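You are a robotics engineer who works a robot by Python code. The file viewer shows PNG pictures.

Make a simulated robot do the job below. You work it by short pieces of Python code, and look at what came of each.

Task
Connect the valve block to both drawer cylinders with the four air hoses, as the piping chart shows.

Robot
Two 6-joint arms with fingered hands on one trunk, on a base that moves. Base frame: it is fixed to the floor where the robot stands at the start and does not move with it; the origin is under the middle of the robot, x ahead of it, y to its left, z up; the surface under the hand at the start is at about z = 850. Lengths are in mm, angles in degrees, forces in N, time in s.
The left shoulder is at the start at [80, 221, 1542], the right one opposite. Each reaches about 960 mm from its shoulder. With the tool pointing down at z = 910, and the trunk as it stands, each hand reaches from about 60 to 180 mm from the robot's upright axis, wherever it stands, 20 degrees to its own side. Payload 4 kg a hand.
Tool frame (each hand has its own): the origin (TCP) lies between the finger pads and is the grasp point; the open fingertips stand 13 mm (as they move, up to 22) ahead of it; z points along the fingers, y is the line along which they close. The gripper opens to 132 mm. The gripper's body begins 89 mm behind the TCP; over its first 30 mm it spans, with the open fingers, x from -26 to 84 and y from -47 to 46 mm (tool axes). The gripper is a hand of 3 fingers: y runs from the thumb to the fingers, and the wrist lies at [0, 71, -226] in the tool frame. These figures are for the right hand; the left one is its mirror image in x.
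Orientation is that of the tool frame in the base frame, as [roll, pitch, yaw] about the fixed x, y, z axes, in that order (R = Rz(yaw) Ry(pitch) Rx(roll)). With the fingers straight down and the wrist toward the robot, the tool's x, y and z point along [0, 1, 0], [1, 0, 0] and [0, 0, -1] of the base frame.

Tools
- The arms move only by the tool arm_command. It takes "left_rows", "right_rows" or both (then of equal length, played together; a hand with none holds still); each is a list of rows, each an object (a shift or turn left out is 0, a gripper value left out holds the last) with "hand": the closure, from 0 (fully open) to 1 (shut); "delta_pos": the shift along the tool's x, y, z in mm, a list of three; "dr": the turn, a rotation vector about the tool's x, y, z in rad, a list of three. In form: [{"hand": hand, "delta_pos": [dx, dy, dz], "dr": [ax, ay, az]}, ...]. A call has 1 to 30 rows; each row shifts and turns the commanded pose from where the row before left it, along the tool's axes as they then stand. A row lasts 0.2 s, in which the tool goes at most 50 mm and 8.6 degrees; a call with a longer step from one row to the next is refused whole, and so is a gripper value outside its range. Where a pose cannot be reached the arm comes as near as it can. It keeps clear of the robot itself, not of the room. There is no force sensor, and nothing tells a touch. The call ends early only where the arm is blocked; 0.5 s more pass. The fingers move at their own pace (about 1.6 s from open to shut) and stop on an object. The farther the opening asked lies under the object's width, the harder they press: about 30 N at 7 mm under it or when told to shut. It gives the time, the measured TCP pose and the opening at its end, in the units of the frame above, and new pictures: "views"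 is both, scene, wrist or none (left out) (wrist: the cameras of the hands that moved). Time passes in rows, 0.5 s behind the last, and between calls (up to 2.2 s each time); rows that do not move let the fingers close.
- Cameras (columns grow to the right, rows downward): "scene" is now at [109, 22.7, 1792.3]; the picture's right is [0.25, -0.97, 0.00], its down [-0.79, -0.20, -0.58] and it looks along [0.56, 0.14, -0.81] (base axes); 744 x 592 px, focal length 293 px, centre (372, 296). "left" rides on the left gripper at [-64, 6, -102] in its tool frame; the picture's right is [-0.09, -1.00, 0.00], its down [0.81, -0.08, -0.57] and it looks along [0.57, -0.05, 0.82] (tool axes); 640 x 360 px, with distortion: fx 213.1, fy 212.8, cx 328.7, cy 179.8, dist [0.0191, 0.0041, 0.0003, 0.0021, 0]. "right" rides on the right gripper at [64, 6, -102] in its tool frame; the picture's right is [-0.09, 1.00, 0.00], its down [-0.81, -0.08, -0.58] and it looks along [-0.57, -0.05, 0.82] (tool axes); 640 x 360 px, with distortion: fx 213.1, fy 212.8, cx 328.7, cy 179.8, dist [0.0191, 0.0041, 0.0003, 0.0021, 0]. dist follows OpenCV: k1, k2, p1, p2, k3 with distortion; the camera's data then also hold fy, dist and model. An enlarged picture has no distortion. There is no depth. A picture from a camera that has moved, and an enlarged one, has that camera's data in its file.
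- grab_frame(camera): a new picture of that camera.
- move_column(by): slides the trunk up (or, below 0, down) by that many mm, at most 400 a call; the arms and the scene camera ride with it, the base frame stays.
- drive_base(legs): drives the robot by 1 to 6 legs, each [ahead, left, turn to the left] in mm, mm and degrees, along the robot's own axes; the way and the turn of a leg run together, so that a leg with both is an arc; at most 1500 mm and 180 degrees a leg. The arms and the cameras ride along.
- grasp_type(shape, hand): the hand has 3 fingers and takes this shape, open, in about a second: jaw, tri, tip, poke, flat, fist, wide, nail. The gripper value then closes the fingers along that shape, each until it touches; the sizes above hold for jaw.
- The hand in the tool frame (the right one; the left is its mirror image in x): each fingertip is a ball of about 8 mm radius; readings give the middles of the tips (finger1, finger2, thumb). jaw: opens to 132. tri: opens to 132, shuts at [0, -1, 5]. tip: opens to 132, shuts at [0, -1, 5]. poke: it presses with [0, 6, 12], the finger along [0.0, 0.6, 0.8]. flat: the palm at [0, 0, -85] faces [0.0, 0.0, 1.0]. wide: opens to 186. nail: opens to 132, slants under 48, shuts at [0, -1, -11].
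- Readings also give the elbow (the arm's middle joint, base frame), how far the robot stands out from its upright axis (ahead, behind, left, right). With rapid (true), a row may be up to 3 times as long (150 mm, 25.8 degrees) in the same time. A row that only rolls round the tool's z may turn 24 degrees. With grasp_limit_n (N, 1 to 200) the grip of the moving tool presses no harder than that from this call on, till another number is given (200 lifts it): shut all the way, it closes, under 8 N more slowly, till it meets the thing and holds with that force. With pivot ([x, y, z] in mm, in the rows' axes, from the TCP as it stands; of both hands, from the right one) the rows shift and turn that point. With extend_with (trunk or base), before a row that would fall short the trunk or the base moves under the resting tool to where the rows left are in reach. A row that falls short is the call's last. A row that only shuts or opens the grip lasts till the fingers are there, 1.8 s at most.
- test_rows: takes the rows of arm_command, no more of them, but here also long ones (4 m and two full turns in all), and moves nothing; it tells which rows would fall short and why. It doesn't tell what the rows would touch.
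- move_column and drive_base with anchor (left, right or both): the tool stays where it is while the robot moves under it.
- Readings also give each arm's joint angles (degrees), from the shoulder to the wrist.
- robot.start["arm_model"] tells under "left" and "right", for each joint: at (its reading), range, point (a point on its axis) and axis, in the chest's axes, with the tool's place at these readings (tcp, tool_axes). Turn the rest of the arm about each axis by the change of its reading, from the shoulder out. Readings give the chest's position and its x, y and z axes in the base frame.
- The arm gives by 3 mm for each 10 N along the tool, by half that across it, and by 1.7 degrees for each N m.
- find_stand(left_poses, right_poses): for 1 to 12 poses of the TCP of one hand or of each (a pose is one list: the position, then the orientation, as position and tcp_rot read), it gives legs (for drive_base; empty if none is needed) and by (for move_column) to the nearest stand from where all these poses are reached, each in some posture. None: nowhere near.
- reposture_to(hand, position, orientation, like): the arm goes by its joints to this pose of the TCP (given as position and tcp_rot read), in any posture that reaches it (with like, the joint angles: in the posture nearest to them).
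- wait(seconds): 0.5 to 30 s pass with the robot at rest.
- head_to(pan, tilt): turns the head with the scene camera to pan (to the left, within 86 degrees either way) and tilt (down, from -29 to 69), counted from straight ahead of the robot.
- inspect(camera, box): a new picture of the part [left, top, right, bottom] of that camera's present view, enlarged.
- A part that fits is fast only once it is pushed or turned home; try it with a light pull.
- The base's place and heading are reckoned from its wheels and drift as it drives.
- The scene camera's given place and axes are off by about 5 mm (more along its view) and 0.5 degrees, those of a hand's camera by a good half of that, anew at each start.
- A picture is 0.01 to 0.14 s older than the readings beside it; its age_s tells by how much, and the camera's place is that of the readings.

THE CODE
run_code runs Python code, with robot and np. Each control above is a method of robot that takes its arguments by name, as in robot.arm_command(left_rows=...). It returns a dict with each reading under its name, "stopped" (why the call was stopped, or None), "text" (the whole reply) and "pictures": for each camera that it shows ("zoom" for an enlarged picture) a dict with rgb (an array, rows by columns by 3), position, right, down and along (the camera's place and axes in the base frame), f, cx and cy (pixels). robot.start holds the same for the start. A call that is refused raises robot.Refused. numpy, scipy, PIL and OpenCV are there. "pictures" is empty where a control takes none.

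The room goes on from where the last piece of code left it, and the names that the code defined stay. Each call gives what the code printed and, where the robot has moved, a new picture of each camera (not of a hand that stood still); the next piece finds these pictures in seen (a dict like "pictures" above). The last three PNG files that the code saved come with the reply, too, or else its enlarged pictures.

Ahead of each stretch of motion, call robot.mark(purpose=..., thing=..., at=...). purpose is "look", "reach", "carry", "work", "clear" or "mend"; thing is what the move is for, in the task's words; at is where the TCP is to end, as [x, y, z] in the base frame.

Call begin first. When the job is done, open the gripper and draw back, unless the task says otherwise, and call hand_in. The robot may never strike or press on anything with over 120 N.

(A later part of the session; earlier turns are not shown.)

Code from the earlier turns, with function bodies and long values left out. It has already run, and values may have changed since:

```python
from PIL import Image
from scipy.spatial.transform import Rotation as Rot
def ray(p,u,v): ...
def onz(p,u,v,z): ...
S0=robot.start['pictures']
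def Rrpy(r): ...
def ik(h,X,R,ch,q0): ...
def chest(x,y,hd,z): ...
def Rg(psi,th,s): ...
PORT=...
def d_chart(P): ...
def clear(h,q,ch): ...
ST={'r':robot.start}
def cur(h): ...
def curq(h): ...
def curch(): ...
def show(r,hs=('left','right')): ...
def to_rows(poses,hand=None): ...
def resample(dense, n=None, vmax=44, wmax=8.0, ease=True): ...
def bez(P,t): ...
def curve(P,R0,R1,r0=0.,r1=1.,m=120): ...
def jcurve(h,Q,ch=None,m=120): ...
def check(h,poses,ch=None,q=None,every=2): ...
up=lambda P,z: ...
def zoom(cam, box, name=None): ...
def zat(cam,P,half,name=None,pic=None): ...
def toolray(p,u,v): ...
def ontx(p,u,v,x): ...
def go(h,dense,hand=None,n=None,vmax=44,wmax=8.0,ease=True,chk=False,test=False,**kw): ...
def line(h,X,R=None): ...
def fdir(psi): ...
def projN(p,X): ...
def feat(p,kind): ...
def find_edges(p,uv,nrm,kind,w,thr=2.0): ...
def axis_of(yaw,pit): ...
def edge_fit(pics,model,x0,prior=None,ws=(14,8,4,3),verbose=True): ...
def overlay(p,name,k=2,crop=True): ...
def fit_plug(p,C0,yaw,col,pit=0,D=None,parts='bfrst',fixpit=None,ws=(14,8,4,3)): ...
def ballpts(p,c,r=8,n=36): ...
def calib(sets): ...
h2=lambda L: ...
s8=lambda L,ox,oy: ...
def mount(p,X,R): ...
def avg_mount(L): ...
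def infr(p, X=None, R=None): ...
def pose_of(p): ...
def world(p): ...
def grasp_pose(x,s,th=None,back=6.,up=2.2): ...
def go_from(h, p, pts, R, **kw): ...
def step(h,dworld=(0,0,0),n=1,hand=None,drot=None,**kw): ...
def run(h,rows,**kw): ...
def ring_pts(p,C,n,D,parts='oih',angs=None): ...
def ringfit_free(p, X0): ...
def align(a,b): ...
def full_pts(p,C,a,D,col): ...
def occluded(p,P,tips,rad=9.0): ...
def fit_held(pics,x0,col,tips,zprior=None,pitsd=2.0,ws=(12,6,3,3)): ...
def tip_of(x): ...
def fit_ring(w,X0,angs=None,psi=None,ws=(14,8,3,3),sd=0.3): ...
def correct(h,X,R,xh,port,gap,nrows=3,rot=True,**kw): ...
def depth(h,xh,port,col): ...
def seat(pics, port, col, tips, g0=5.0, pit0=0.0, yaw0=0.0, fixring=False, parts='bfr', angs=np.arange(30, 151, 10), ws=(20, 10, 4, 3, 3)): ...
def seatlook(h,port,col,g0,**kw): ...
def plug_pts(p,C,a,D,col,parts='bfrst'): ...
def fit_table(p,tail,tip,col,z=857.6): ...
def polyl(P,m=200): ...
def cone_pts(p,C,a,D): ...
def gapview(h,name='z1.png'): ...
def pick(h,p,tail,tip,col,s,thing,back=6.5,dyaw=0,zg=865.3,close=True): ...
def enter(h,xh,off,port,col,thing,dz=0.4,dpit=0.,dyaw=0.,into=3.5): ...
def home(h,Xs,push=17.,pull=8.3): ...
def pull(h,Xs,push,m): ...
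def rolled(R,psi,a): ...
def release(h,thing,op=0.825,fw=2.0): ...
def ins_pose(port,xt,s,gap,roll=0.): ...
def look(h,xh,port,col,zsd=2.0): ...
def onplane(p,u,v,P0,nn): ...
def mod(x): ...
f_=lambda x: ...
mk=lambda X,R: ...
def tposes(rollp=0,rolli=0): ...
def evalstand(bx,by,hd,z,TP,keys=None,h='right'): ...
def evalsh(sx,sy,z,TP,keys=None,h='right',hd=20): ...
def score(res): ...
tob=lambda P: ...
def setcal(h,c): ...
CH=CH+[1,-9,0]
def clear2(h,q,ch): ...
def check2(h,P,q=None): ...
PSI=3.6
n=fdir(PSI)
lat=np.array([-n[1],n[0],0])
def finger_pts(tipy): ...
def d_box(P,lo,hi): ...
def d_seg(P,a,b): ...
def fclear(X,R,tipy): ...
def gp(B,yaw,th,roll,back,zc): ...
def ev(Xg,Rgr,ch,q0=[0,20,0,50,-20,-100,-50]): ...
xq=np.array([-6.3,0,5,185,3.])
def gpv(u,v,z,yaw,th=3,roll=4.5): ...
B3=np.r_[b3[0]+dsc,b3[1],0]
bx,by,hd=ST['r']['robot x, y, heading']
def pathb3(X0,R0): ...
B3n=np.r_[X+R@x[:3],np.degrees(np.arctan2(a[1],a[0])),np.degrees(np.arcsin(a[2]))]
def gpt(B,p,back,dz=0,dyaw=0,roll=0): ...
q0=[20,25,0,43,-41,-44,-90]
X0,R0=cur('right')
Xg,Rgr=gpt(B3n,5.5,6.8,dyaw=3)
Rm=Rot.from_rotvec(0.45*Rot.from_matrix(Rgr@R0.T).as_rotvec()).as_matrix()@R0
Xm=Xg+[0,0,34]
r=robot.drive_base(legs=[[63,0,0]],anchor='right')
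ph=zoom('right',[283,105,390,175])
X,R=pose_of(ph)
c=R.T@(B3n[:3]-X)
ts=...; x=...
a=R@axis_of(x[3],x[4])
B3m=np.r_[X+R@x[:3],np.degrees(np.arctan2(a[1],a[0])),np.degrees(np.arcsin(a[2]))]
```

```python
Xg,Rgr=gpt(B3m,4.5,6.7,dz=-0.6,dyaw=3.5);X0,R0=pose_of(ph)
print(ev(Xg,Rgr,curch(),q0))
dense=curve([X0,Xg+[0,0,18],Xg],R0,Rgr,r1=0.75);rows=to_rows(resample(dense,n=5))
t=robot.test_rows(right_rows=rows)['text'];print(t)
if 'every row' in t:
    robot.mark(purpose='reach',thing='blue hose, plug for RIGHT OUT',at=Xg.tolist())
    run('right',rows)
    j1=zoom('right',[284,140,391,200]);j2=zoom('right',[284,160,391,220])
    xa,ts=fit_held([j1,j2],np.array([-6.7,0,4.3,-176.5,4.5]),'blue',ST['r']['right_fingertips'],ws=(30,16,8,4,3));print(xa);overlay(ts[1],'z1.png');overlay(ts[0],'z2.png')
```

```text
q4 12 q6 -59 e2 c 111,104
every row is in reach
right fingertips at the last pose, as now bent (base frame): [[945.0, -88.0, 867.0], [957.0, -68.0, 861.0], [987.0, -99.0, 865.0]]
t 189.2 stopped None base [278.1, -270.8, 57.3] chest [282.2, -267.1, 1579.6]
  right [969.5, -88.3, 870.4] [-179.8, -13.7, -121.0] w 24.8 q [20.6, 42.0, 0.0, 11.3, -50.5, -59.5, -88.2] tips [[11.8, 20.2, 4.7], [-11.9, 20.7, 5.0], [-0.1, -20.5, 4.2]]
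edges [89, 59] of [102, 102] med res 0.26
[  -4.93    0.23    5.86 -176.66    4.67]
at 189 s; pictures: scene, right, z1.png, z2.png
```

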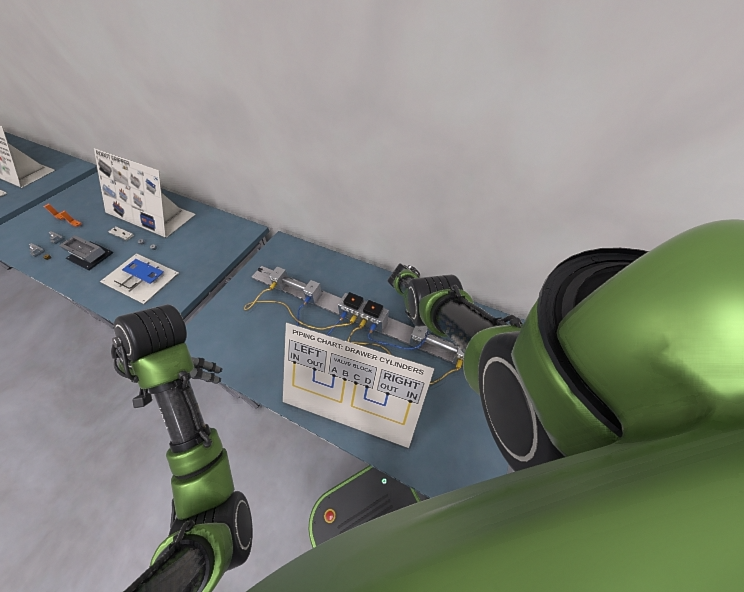

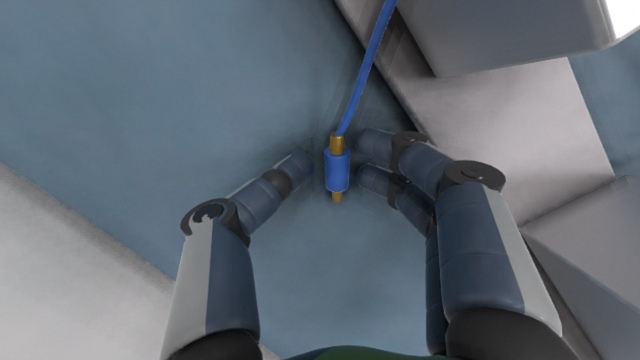

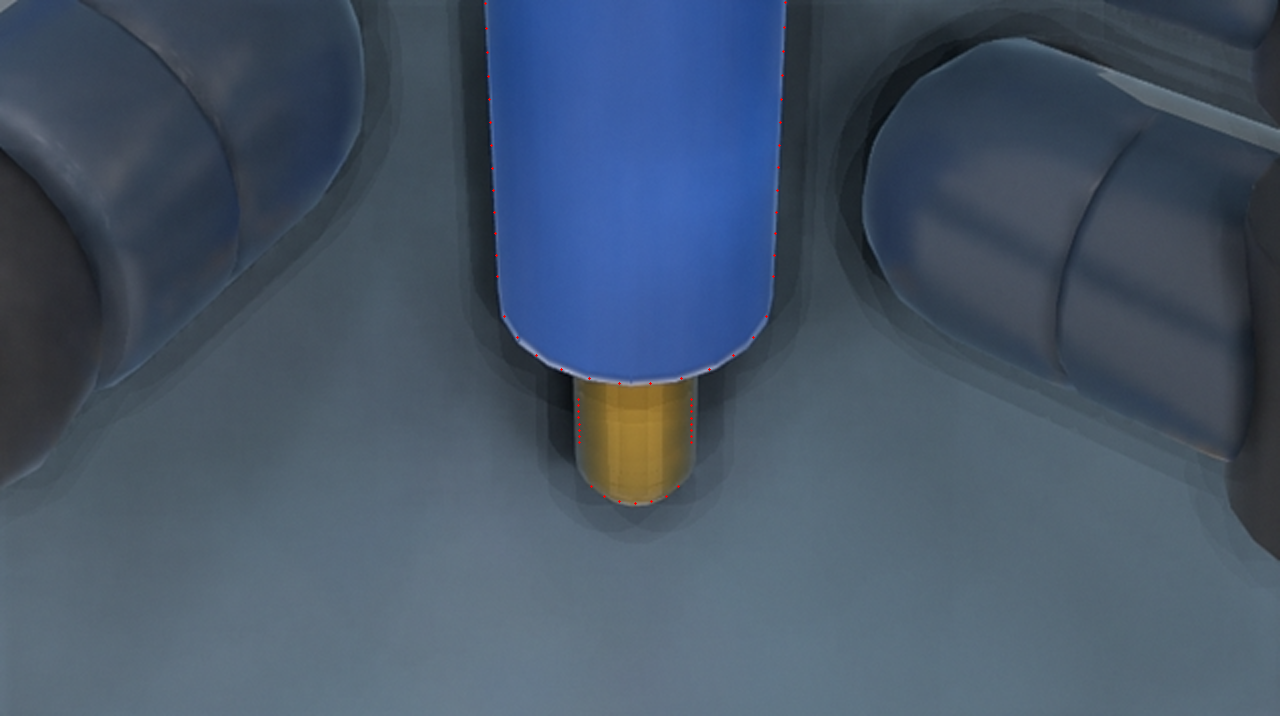

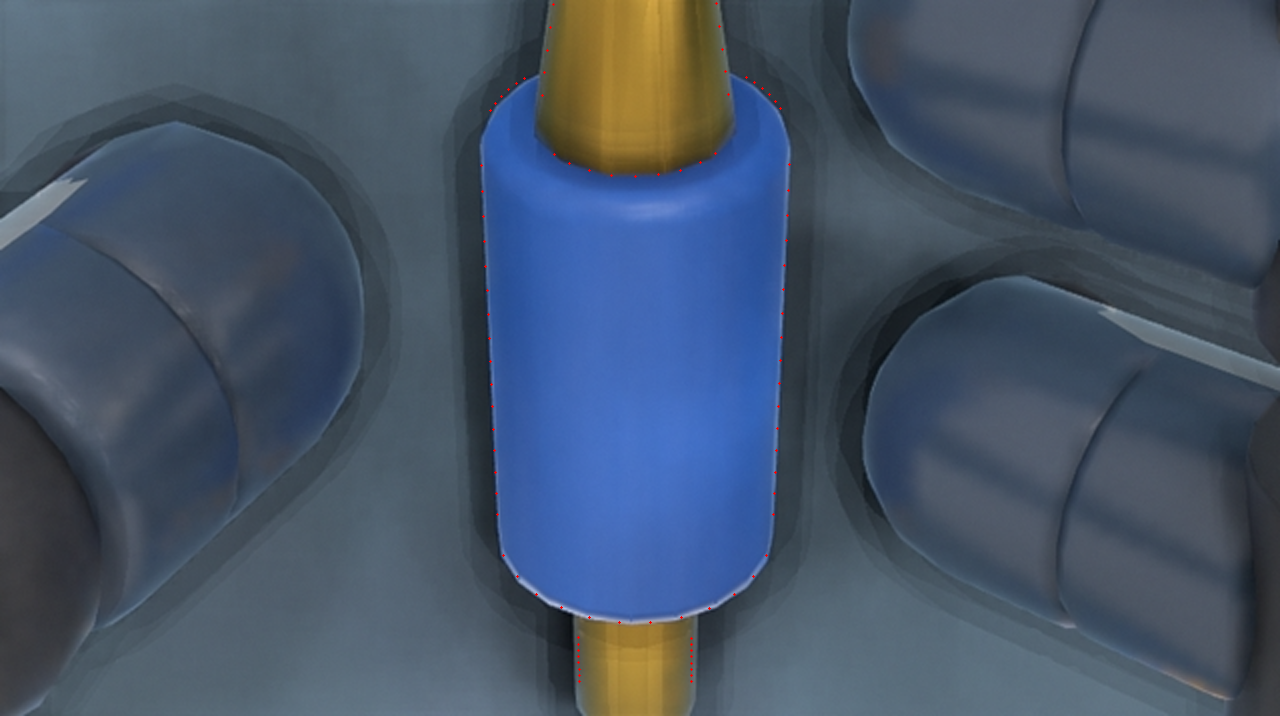

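```python
rows=[{'delta_pos':[2.0,0,1.5],'dr':[0,float(np.radians(-0.6)),0]}]
X,R=cur('right');print('wrist shift',(R@Rot.from_rotvec(rows[0]['dr']).as_matrix()-R)@[0,71,-226])
rows+=[{'delta_pos':[0,0,0],'dr':[0,0,0]}]+step('right',hand=1.0)
run('right',rows)
j1=zoom('right',[284,140,391,200]);j2=zoom('right',[284,160,391,220])
xa,ts=fit_held([j1,j2],np.array([-6.7,0,4.5,-175.5,5]),'blue',ST['r']['right_fingertips'],ws=(30,16,8,4,3));print(xa);overlay(ts[1],'z1.png');overlay(ts[0],'z2.png')
```

```text
wrist shift [-1.19 -1.97  0.55]
t 192.0 stopped None base [278.1, -270.8, 57.3] chest [282.6, -266.1, 1580.1]
  right [967.3, -89.1, 870.3] [-180.0, -13.2, -121.0] w 9.0 q [20.8, 35.9, 0.0, 23.6, -47.7, -62.9, -93.4] tips [[12.1, 11.6, 5.2], [-12.4, 13.2, 4.9], [0.2, -11.4, 2.4]]
edges [41, 54] of [65, 65] med res 0.46
[  -8.26    0.5     3.56 -176.67    6.43]
at 192 s; pictures: scene, right, z1.png, z2.png
```

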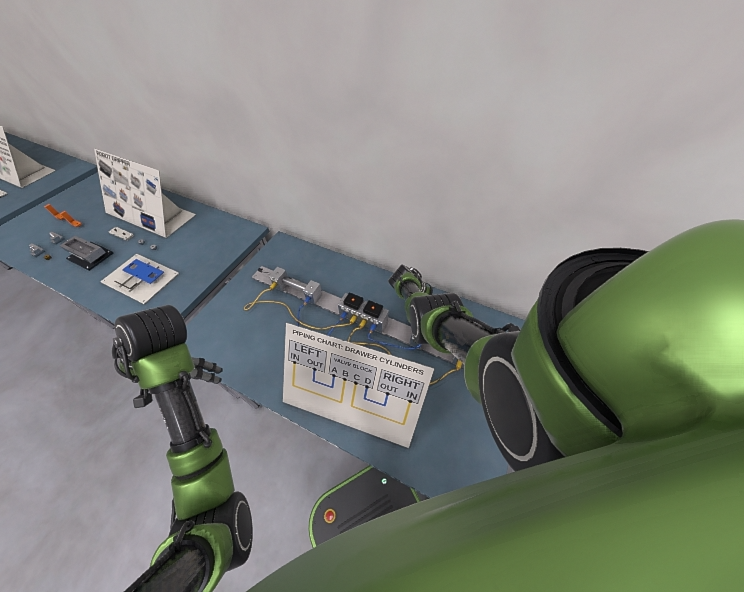

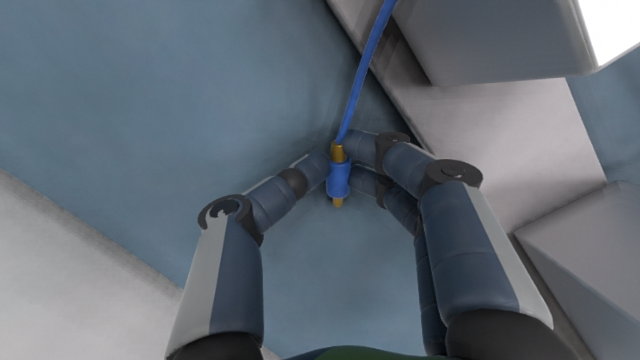

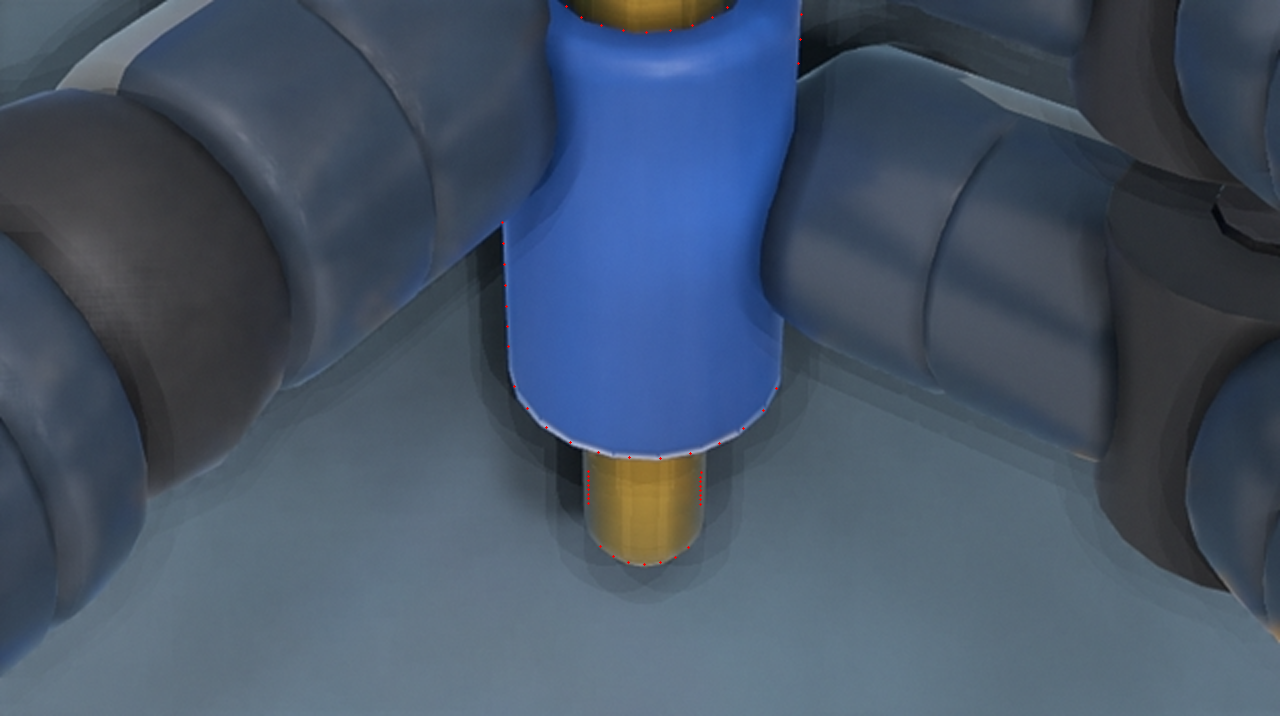

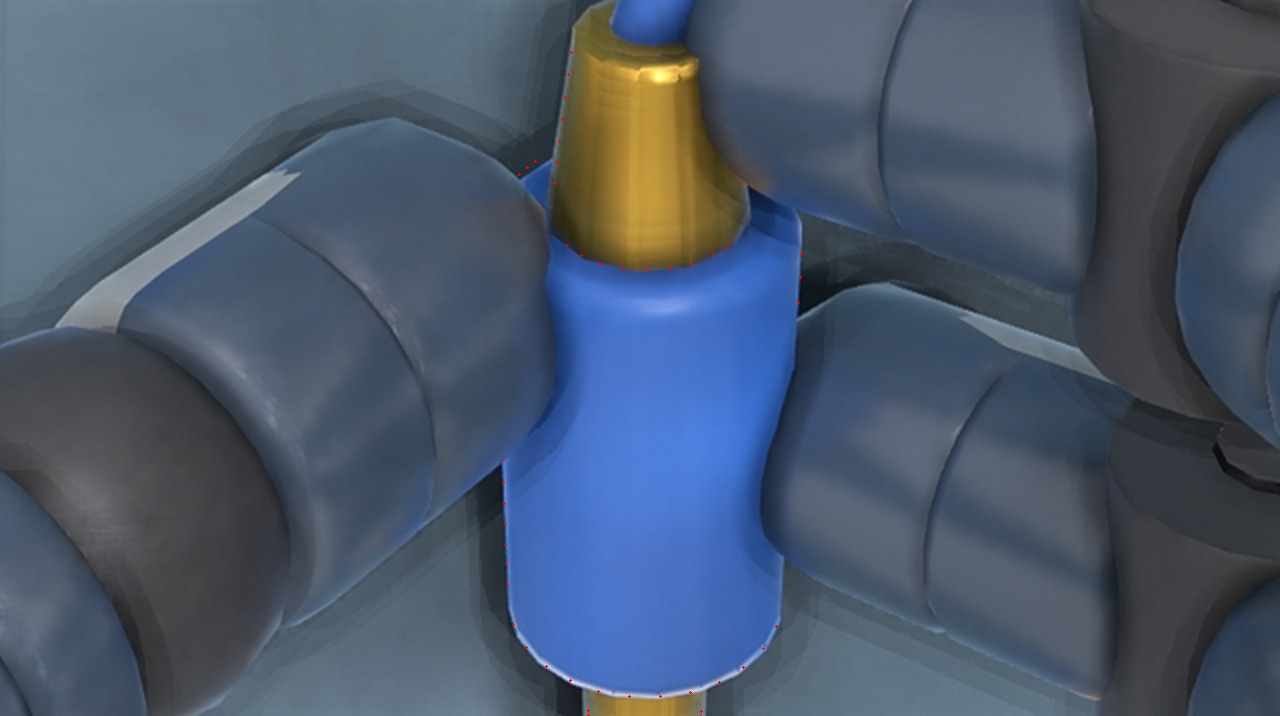

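```python
j1=zoom('right',[284,140,391,200]);j2=zoom('right',[284,160,391,220])
xa2,ts=fit_held([j1,j2],xa,'blue',ST['r']['right_fingertips'],ws=(16,8,4,3));print(xa2)
xp=xa2.copy()
PORT['ROUT']=PORT['ROUT']+[0,-1.5,0];PORT['D']=PORT['D']+[0,-1.5,0];PORT['C']=PORT['D']+40*lat
ROLL=57
Xi,Ri=ins_pose(PORT['ROUT'],xp,-1,9.5,ROLL);X0,R0=cur('right');ch=curch()
print(Xi,ev(Xi,Ri,ch,[40,-10,0,85,10,-70,-85]),ev(*ins_pose(PORT['ROUT'],xp,-1,-20,ROLL),ch,[40,-10,0,85,10,-70,-85]))
Dt=PORT['D']-36*n
def tail(X,R): return X+R@(xp[:3]-23*axis_of(xp[3],xp[4]))
def pathR(X0,R0,Ri,Xi,r0=0.1,r1=0.62): return curve([X0,X0+[-8,-12,60],[925,-150,990],[840,-235,1000],[782,-250,975],[778,-175,925],Xi+[-14,-12,3],Xi],R0,Ri,r0=r0,r1=r1)
dense=pathR(X0,R0,Ri,Xi);P=resample(dense,vmax=32);q=curq('right')
for X_,R_ in P:
    q,e=ik('right',X_,R_,ch,q);print(X_.round(),'tip',(X_+R_@tip_of(xp)).round(),'L',round(np.linalg.norm(tail(X_,R_)-Dt)),q.round().astype(int).tolist(),round(e,1),clear('right',q,ch)[:2],clear2('right',q,ch)[0],fclear(X_,R_,12))
```

```text
edges [40, 53] of [64, 64] med res 0.43
[  -8.32    0.5     3.65 -176.67    6.39]
[ 803.41 -124.32  902.2 ] q4 88 q6 -67 e0 c 36,45 q4 84 q6 -68 e0 c 38,48
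[967. -89. 870.] tip [985. -62. 856.] L 211 [20, 38, 0, 19, -49, -62, -91] 0.0 ('fore', 97) 89 {'plate': 22}
[966. -91. 881.] tip [983. -64. 867.] L 211 [21, 33, 0, 32, -46, -66, -97] 0.0 ('fore', 77) 65 {}
[962. -97. 903.] tip [979. -70. 889.] L 211 [21, 27, 0, 45, -44, -72, -103] 0.0 ('fore', 59) 44 {'rout': 20}
[ 954. -108.  931.] tip [972. -81. 917.] L 216 [21, 22, 0, 58, -43, -78, -109] 0.0 ('fore', 46) 31 {'rout': 17}
[ 946. -120.  953.] tip [966. -93. 941.] L 223 [24, 18, 0, 70, -37, -82, -111] 0.0 ('fore', 40) 26 {'rout': 22}
[ 936. -134.  970.] tip [ 957. -109.  960.] L 231 [28, 14, 0, 78, -31, -86, -112] 0.0 ('fore', 36) 24 {}
[ 921. -152.  982.] tip [ 945. -127.  974.] L 240 [32, 10, 0, 86, -26, -89, -112] 0.0 ('fore', 35) 28 {}
[ 903. -172.  991.] tip [ 928. -149.  985.] L 252 [37, 6, 0, 94, -20, -91, -111] 0.0 ('fore', 42) 36 {}
[ 881. -194.  995.] tip [ 909. -173.  991.] L 265 [42, 1, 0, 100, -15, -92, -111] 0.0 ('fore', 55) 49 {}
[ 859. -215.  996.] tip [ 888. -195.  993.] L 278 [48, -4, 0, 104, -9, -92, -110] 0.0 ('fore', 70) 69 {}
[ 838. -230.  995.] tip [ 869. -213.  993.] L 288 [54, -8, 0, 107, -3, -91, -110] 0.0 ('fore', 84) 85 {}
[ 819. -240.  990.] tip [ 851. -226.  989.] L 294 [59, -11, 0, 108, 2, -90, -110] 0.0 ('fore', 96) 99 {}
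[ 803. -244.  983.] tip [ 836. -233.  983.] L 295 [64, -14, 0, 107, 8, -88, -109] 0.0 ('fing', 101) 111 {}
[ 791. -240.  974.] tip [ 825. -232.  974.] L 289 [68, -16, 0, 106, 13, -86, -108] 0.0 ('fing', 98) 119 {}
[ 783. -229.  962.] tip [ 818. -224.  961.] L 274 [70, -18, 0, 103, 18, -83, -106] 0.0 ('cam', 88) 120 {}
[ 780. -204.  944.] tip [ 815. -199.  944.] L 247 [64, -18, 0, 100, 18, -78, -101] 0.0 ('cam', 70) 97 {}
[ 780. -178.  928.] tip [ 815. -173.  927.] L 219 [58, -18, 0, 97, 18, -74, -97] 0.0 ('cam', 60) 76 {}
[ 785. -151.  913.] tip [ 820. -146.  912.] L 190 [52, -16, 0, 93, 18, -70, -91] 0.0 ('fore', 53) 56 {}
[ 796. -132.  905.] tip [ 831. -127.  904.] L 170 [49, -14, 0, 90, 17, -68, -88] 0.0 ('fore', 40) 47 {}
[ 803. -124.  902.] tip [ 838. -119.  902.] L 162 [47, -13, 0, 88, 17, -67, -87] 0.0 ('fore', 36) 45 {'rout': 25}
at 192 s; pictures: 447_zoom.png, 448_zoom.png
```

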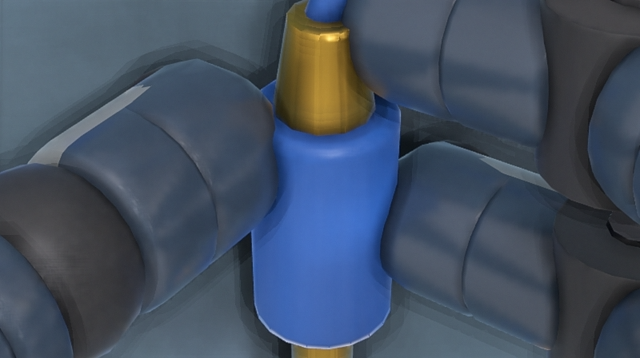

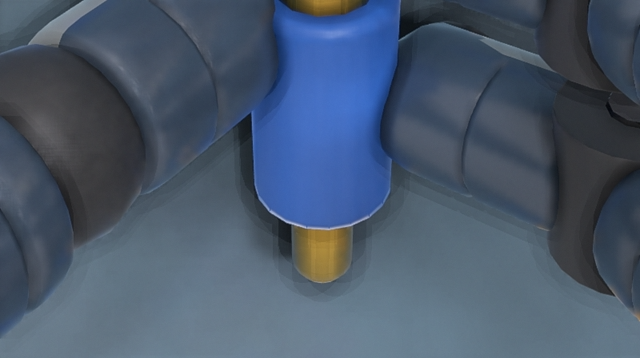

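```python
p0=dict(S0['right']);p0['cam']='right';w0=infr(p0,np.array(robot.start['right_position']),Rrpy(robot.start['right_tcp_rot']))
f=lambda u,v:(u/1.6,(v-576)/1.6)
bc=onz(w0,*f(583,822),855);gr=onz(w0,*f(556,762),856);gf=onz(w0,*f(455,783),856);print(bc,gr,gf)
u_=(CH[1]-CH[0]);u_/=np.linalg.norm(u_)
o,d=ray(w0,*f(497,875));gt=o+d*((gr-o)@u_)/(d@u_);print('gusset edge point',gt)
sh=np.array([734,-203,855])-bc;sh[2]=0;print(sh)
ga=gr+sh;gb=gt+sh;gb=ga+(gb-ga)*1.3
print(ga,gb)
for X_,R_ in P[12:]+[ins_pose(PORT['ROUT'],xp,-1,-13,ROLL)]:
    cam=X_+R_@[68,2,-108];print(X_.round(),cam.round(),round(d_seg(cam[None],ga,gb)[0]),round(d_chart(cam)[0]))
```

```text
[ 733.35 -190.11  855.  ] [ 703.98 -115.74  856.  ] [ 593.47 -129.59  856.  ]
gusset edge point [ 652.44 -126.22 1033.49]
[  0.65 -12.89   0.  ]
[ 704.64 -128.63  856.  ] [ 637.63 -142.25 1086.74]
[ 803. -244.  983.] [ 742. -334. 1050.] 215 139
[ 791. -240.  974.] [ 723. -331. 1034.] 204 130
[ 783. -229.  962.] [ 709. -319. 1014.] 188 116
[ 780. -204.  944.] [ 706. -294.  996.] 162 99
[ 780. -178.  928.] [ 706. -267.  980.] 137 88
[ 785. -151.  913.] [ 711. -241.  965.] 112 90
[ 796. -132.  905.] [ 722. -222.  957.] 98 101
[ 803. -124.  902.] [ 729. -214.  954.] 95 110
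[ 826. -123.  902.] [ 752. -213.  954.] 108 129
at 192 s; pictures: none, as the robot has not moved
```

```python
t=robot.test_rows(right_rows=to_rows(P))['text'];print(t)
if 'every row' in t:
    robot.mark(purpose='carry',thing='blue hose, plug for RIGHT OUT',at=Xi.tolist())
    r=go('right',dense,vmax=32)
    print(clear('right',curq('right'),curch()))
    xh,port,X,R,off=look('right',xp,PORT['ROUT'],'blue')
```

```text
every row is in reach
right fingertips at the last pose, as now bent (base frame): [[791.0, -115.0, 907.0], [815.0, -114.0, 911.0], [805.0, -129.0, 891.0]]
t 197.2 stopped None base [278.1, -270.8, 57.3] chest [281.2, -268.8, 1579.3]
  right [803.8, -124.1, 900.9] [122.6, 6.2, -179.7] w 9.2 q [48.1, -12.2, 0.0, 87.4, 17.7, -67.2, -88.0] tips [[12.1, 11.6, 5.2], [-11.5, 14.4, 5.1], [0.6, -10.7, 2.8]]
('fore', 41, array([ 468., -333., 1205.]))
edges [55, 44] of [62, 62] med res 0.73
edges [56, 44] of [63, 63] med res 0.51
edges [60] of [60] med res 0.26
held [  -8.99    0.61    4.88 -177.05    6.75] tip [-35.28  -0.75   7.99]
ring [ 847.52 -117.54  900.77    3.67   -0.03] 30
port - tip (ahead,left,up) [ 8.   -0.19 -0.21] axis yaw,pitch 0.7620907603912594 0.11549349580085483
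at 197 s; pictures: scene, right, z2.png, z1.png
```

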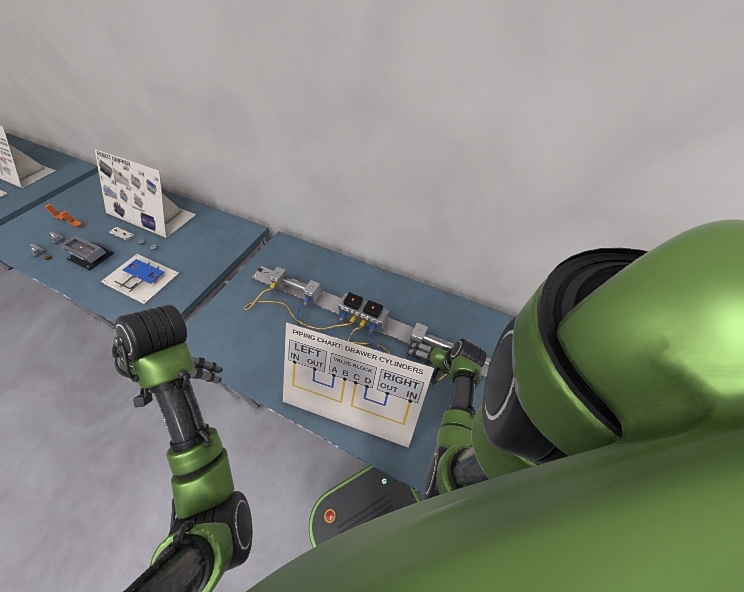

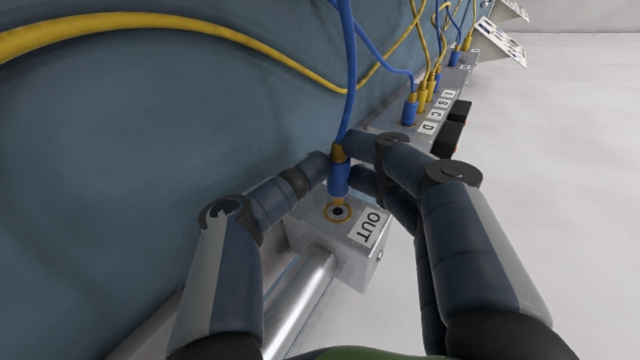

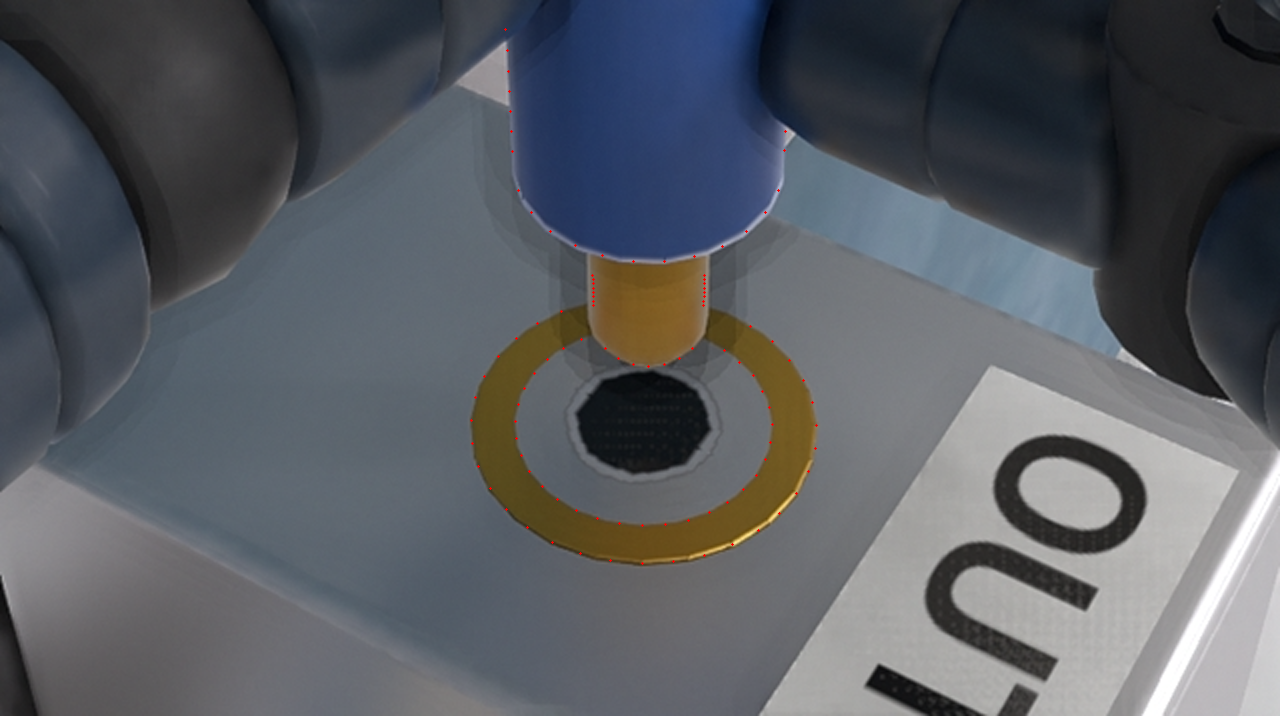

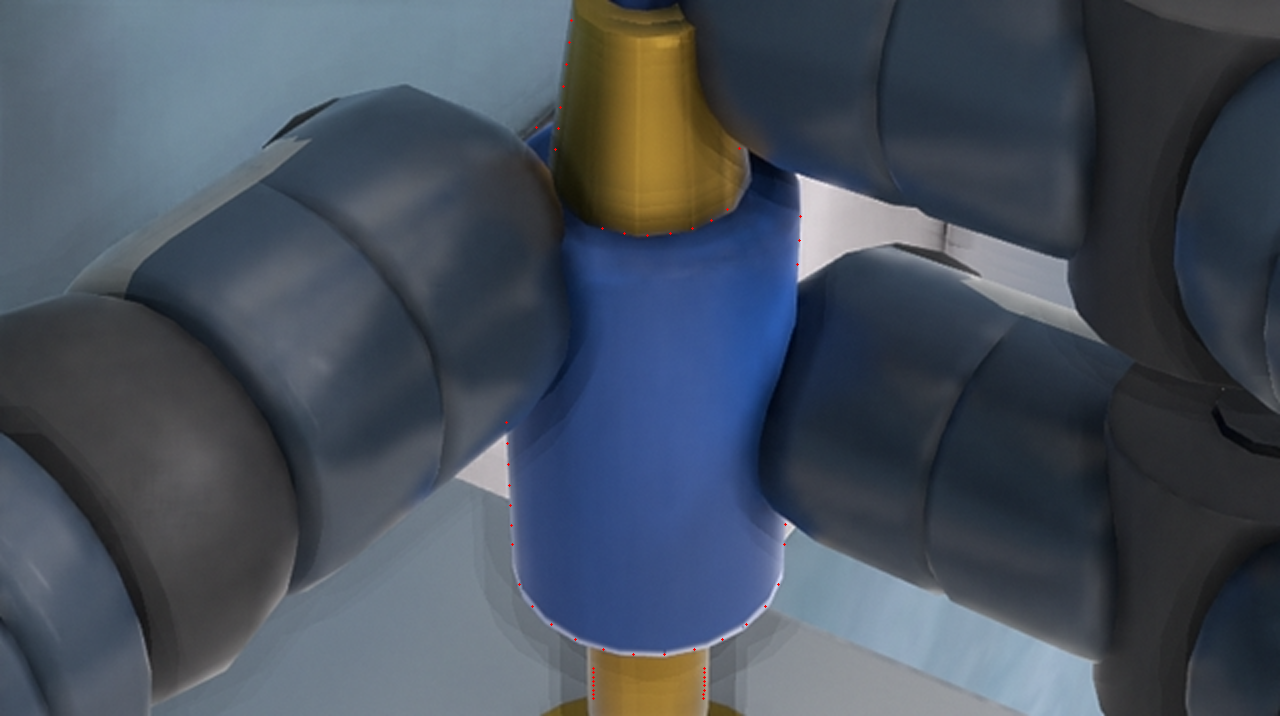

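```python
PORT['ROUT']=port.copy()
d_=0.3*R[:,2];off2=off+np.array([0,d_@lat,d_[2]])
Xs=enter('right',xh,off2,port,'blue','blue hose into RIGHT OUT',dz=0.0,dyaw=-0.5)
```

```text
t 198.2 stopped None base [278.1, -270.8, 57.3] chest [281.0, -269.0, 1579.4]
  right [814.4, -124.3, 900.8] [122.6, 6.2, 179.9] w 9.2 q [48.2, -10.8, 0.0, 86.1, 17.6, -67.4, -87.5] tips [[12.1, 11.6, 5.2], [-11.5, 14.4, 5.1], [0.6, -10.7, 2.8]]
moved 10.57174720229567 of 11.503350293640251
at 198 s; pictures: scene, right, z1.png
```

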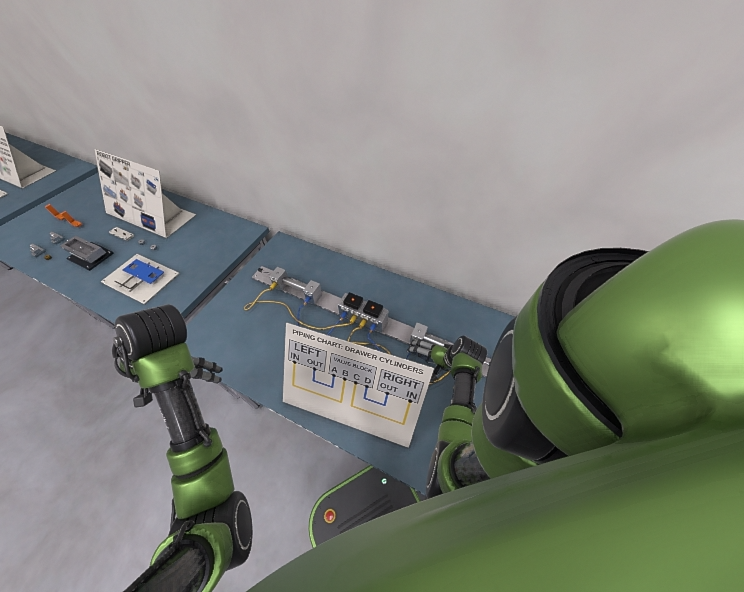

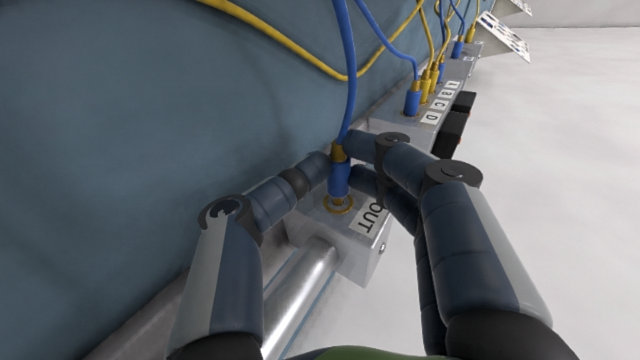

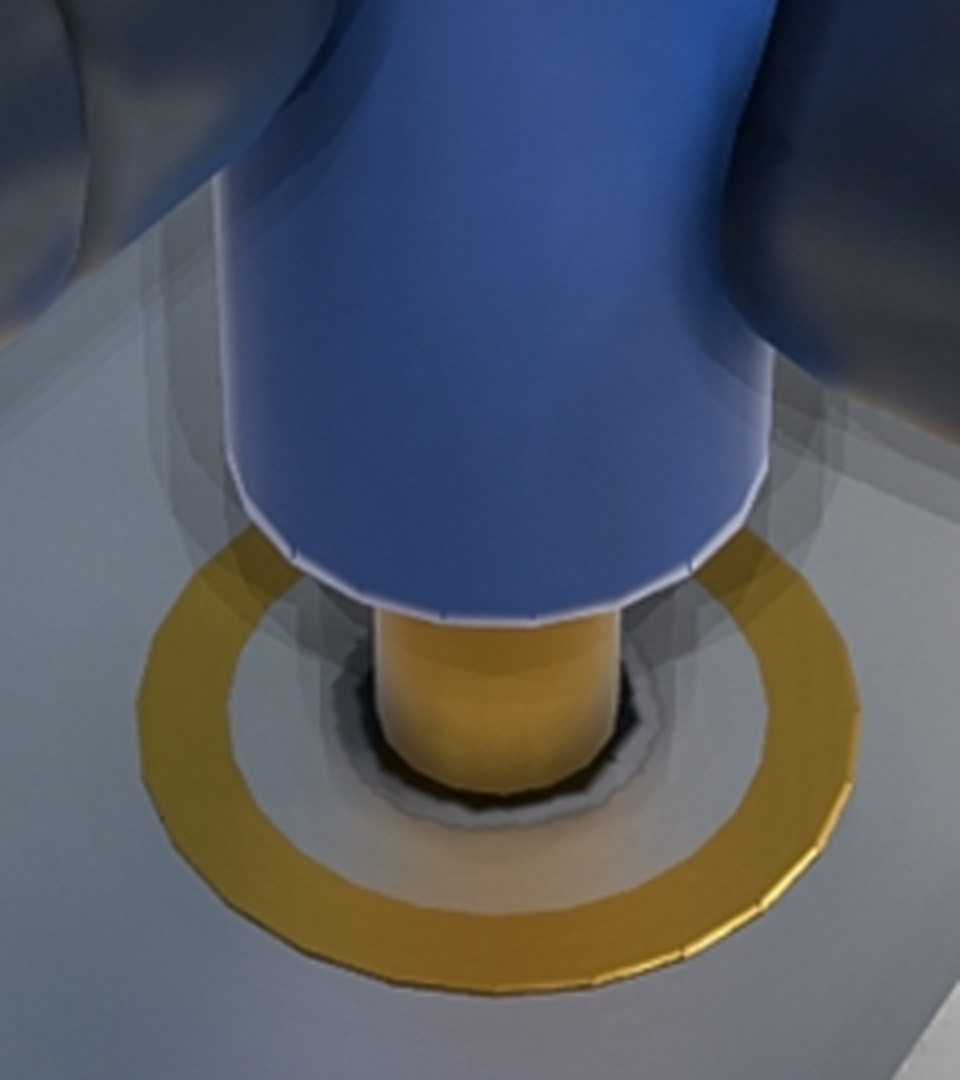

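```python
push=16.5
m=home('right',Xs,push)
```

```text
t 199.7 stopped None base [277.9, -270.9, 57.3] chest [278.2, -268.3, 1580.8]
  right [825.2, -122.7, 902.4] [122.8, 6.0, -180.0] w 9.6 q [48.5, -8.6, 0.0, 84.0, 17.6, -67.9, -87.9] tips [[11.7, 11.4, 4.8], [-11.5, 14.4, 5.1], [0.6, -10.7, 2.8]]
moved 9.449738132705608 of 16.5
at 200 s; pictures: scene, right, z1.png
```

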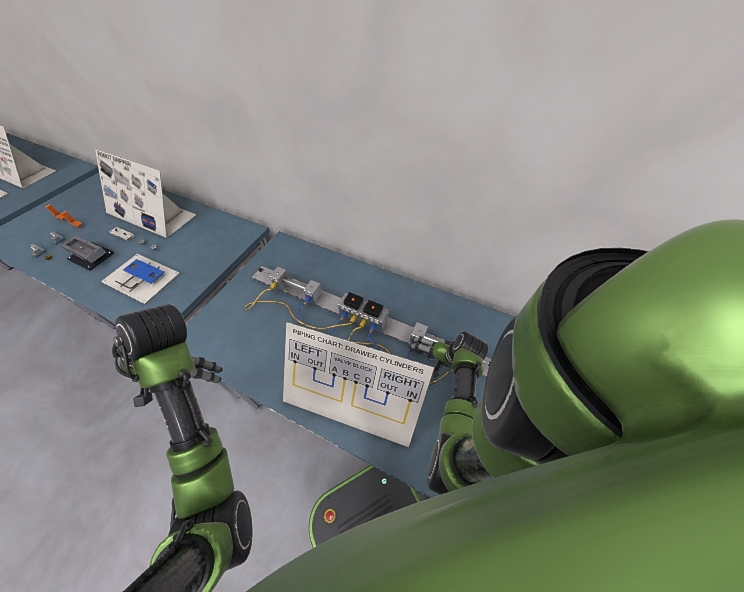

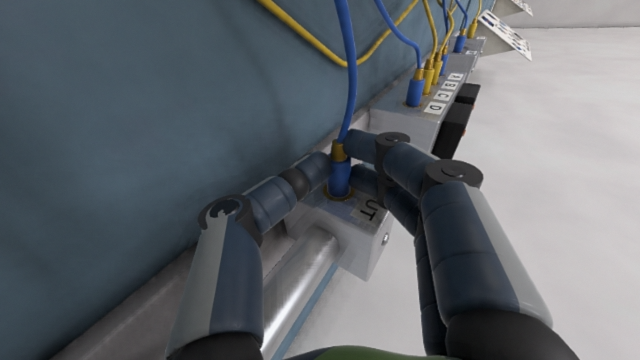

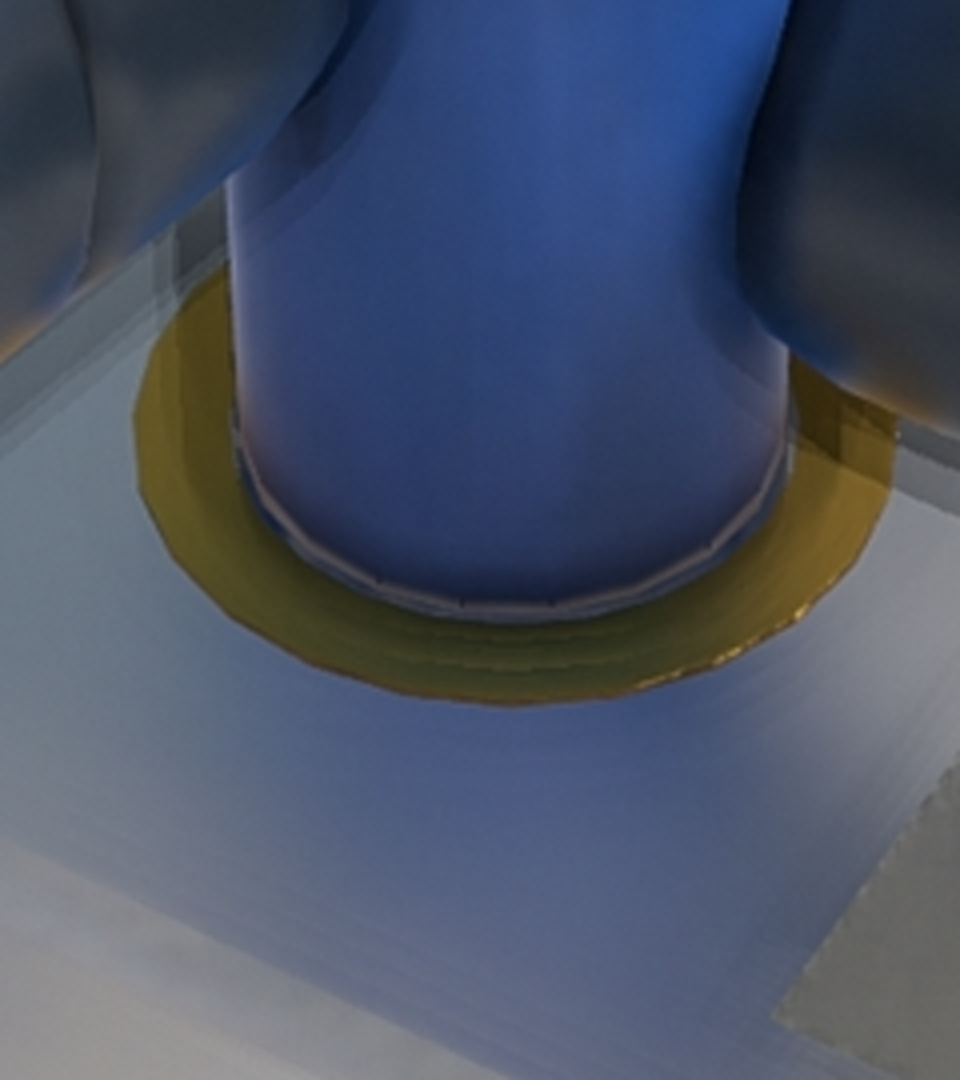

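```python
pull('right',Xs,push,m)
zr=zoom('right',[385,15,535,125],'z2.png')
im=Image.open('z2.png');im.resize((im.width*2,im.height*2),Image.BICUBIC).save('z2.png')
```

```text
t 200.7 stopped None base [278.3, -270.8, 57.3] chest [283.0, -268.4, 1580.0]
  right [826.6, -124.6, 902.2] [122.6, 6.2, 179.8] w 9.6 q [48.4, -9.4, 0.0, 85.0, 17.6, -67.5, -87.5] tips [[11.7, 11.4, 4.8], [-11.5, 14.4, 5.1], [0.6, -10.7, 2.8]]
now at 10.587876607455517 commanded 7.449738132705608
at 201 s; pictures: scene, z1.png, z2.png
```

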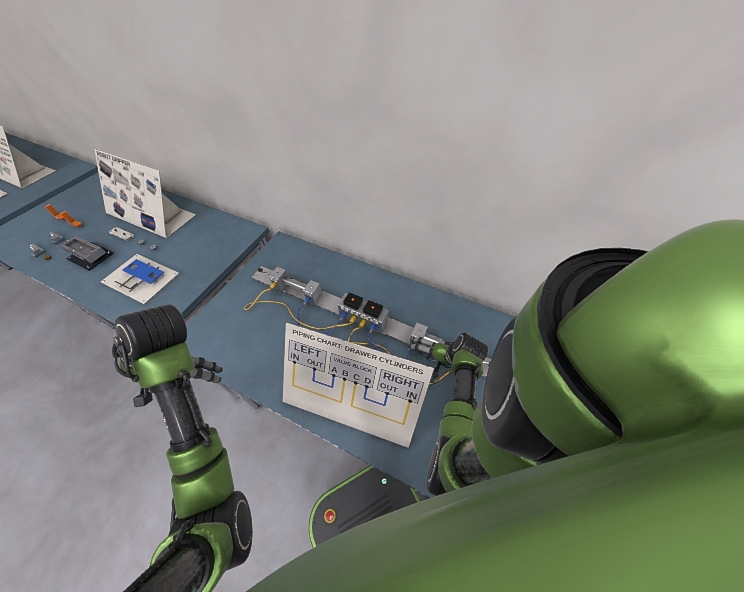

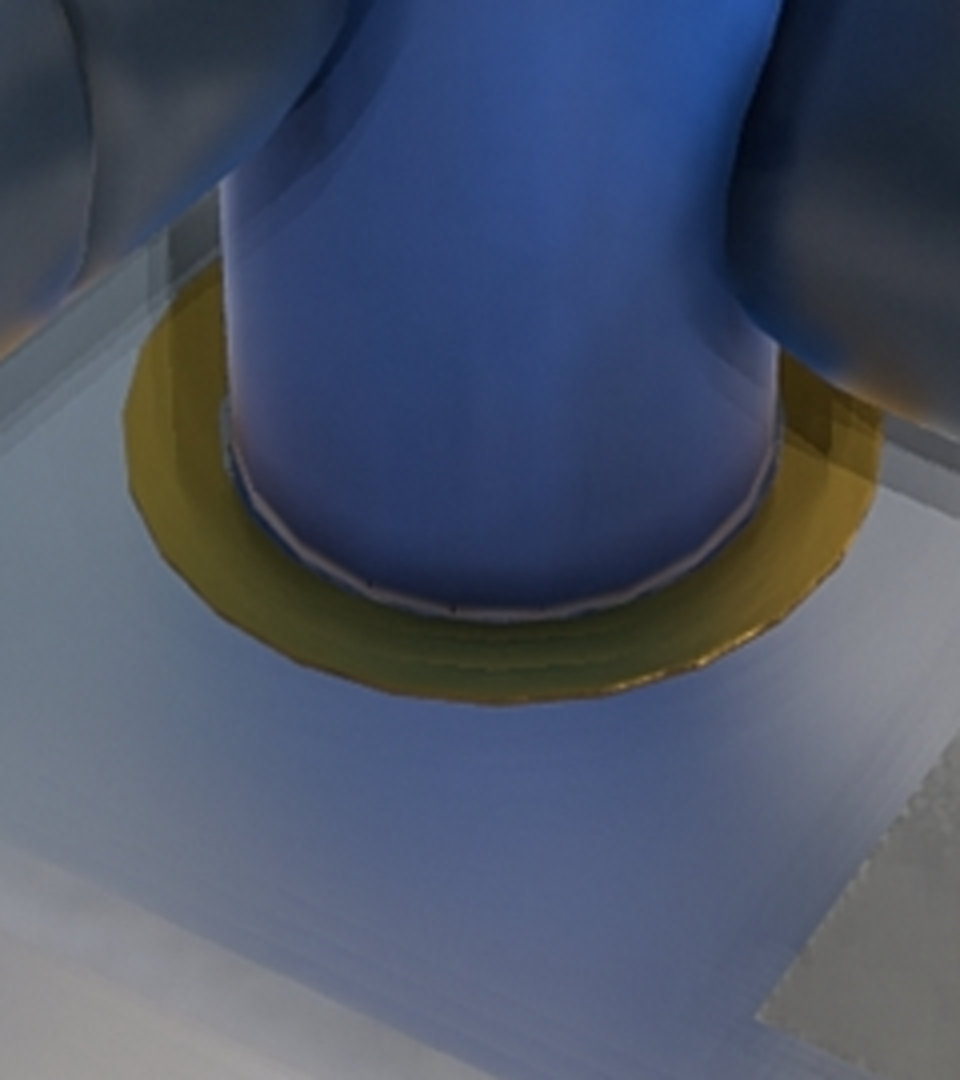

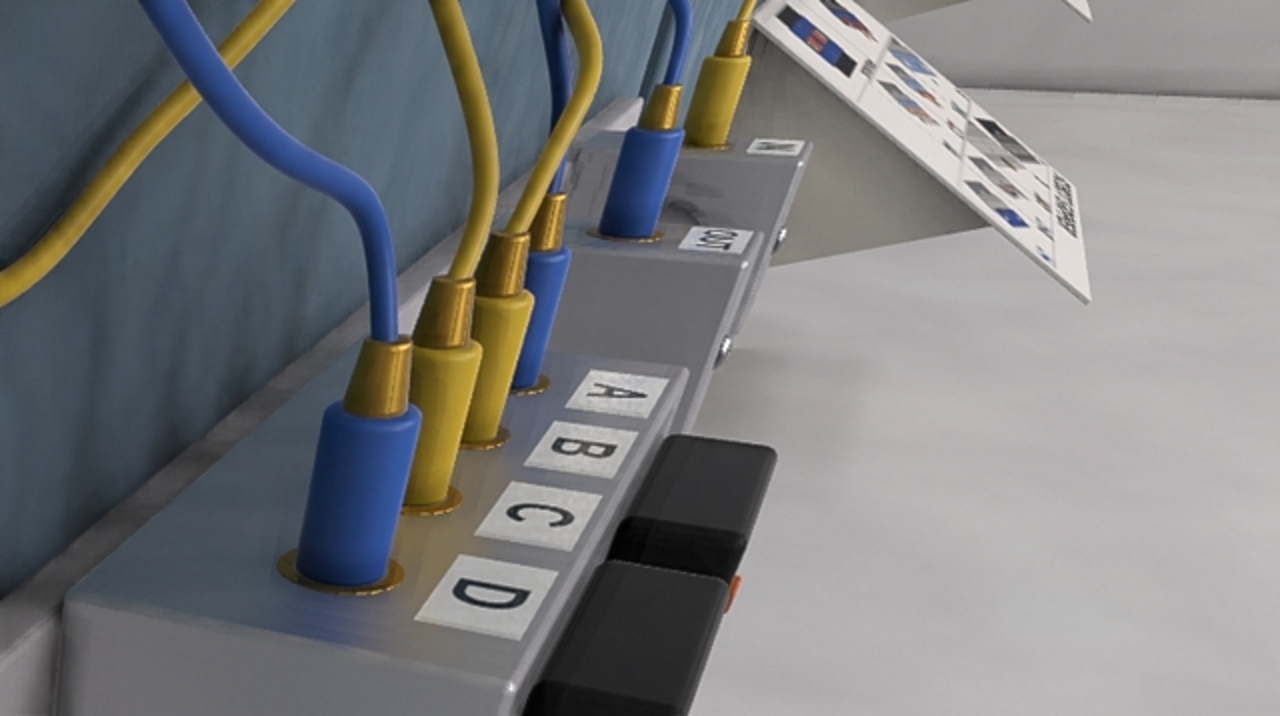

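```python
X0,R0=cur('right');Xe=np.array([785,-300,1110.])
def pathE(X0,R0): return curve([X0,X0-50*R0[:,2]-4*n,[800,-215,1020],Xe],R0,rolled(R0,PSI,-12),r0=0.3)
P=resample(pathE(X0,R0));q=curq('right');ch=curch();ok=True
for X_,R_ in P:
    q,e=ik('right',X_,R_,ch,q);c=clear('right',q,ch);ok&=(e<1)&(c[1]>25);print(X_.round(),q.round().astype(int).tolist(),round(e,1),c[:2],fclear(X_,R_,20))
if ok and 'every row' in robot.test_rows(right_rows=to_rows(P))['text']:
    release('right','blue hose at RIGHT OUT',op=0.82,fw=2.6)
    pg=gapview('right','z1.png')
    robot.mark(purpose='clear',thing='blue hose at RIGHT OUT',at=Xe.tolist())
    dense=pathE(*cur('right'));m_=len(resample(dense))-1
    hv=np.r_[[0.82]*3,np.linspace(0.82,0,m_-2)[1:]]
    r=go('right',dense,hand=hv)
```

```text
[ 827. -125.  902.] [48, -9, 0, 85, 17, -68, -87] 0.0 ('fore', 39) {'plate': 17, 'rout': 2}
[ 825. -135.  910.] [50, -10, 0, 87, 17, -69, -88] 0.0 ('fore', 46) {'plate': 24, 'rout': 5}
[ 820. -155.  930.] [53, -12, 0, 93, 17, -74, -91] 0.0 ('fore', 59) {'rout': 14}
[ 814. -179.  959.] [57, -14, 0, 100, 16, -80, -93] 0.0 ('cam', 73) {}
[ 807. -202.  990.] [60, -16, 0, 108, 14, -86, -94] 0.0 ('cam', 70) {}
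[ 801. -224. 1020.] [64, -17, 0, 114, 12, -92, -97] 0.0 ('cam', 76) {}
[ 796. -248. 1050.] [67, -17, 0, 120, 10, -98, -99] 0.0 ('fing', 78) {}
[ 790. -272. 1079.] [71, -17, 0, 125, 9, -104, -103] 0.0 ('fing', 77) {}
[ 787. -291. 1100.] [74, -16, 0, 129, 8, -108, -106] 0.0 ('fing', 81) {}
[ 785. -300. 1110.] [76, -15, 0, 130, 8, -110, -107] 0.0 ('fing', 85) {}
t 202.1 stopped None base [278.0, -270.8, 57.3] chest [281.3, -268.2, 1581.3]
  right [826.5, -123.6, 901.8] [122.7, 6.2, 179.8] w 23.7 q [48.4, -9.2, 0.0, 84.8, 17.6, -67.6, -87.5] tips [[12.3, 20.0, 5.0], [-11.7, 19.4, 4.9], [-0.2, -20.9, 4.1]]
t 204.6 stopped None base [278.1, -270.8, 57.3] chest [281.2, -268.4, 1581.3]
  right [783.0, -300.9, 1108.4] [134.6, 6.8, -179.0] w 131.1 q [77.3, -15.2, 0.0, 129.8, 8.1, -109.8, -108.3] tips [[12.0, 73.3, 4.6], [-12.3, 73.6, 4.9], [-0.1, -75.2, 4.3]]
at 205 s; pictures: scene, right, z1.png
```

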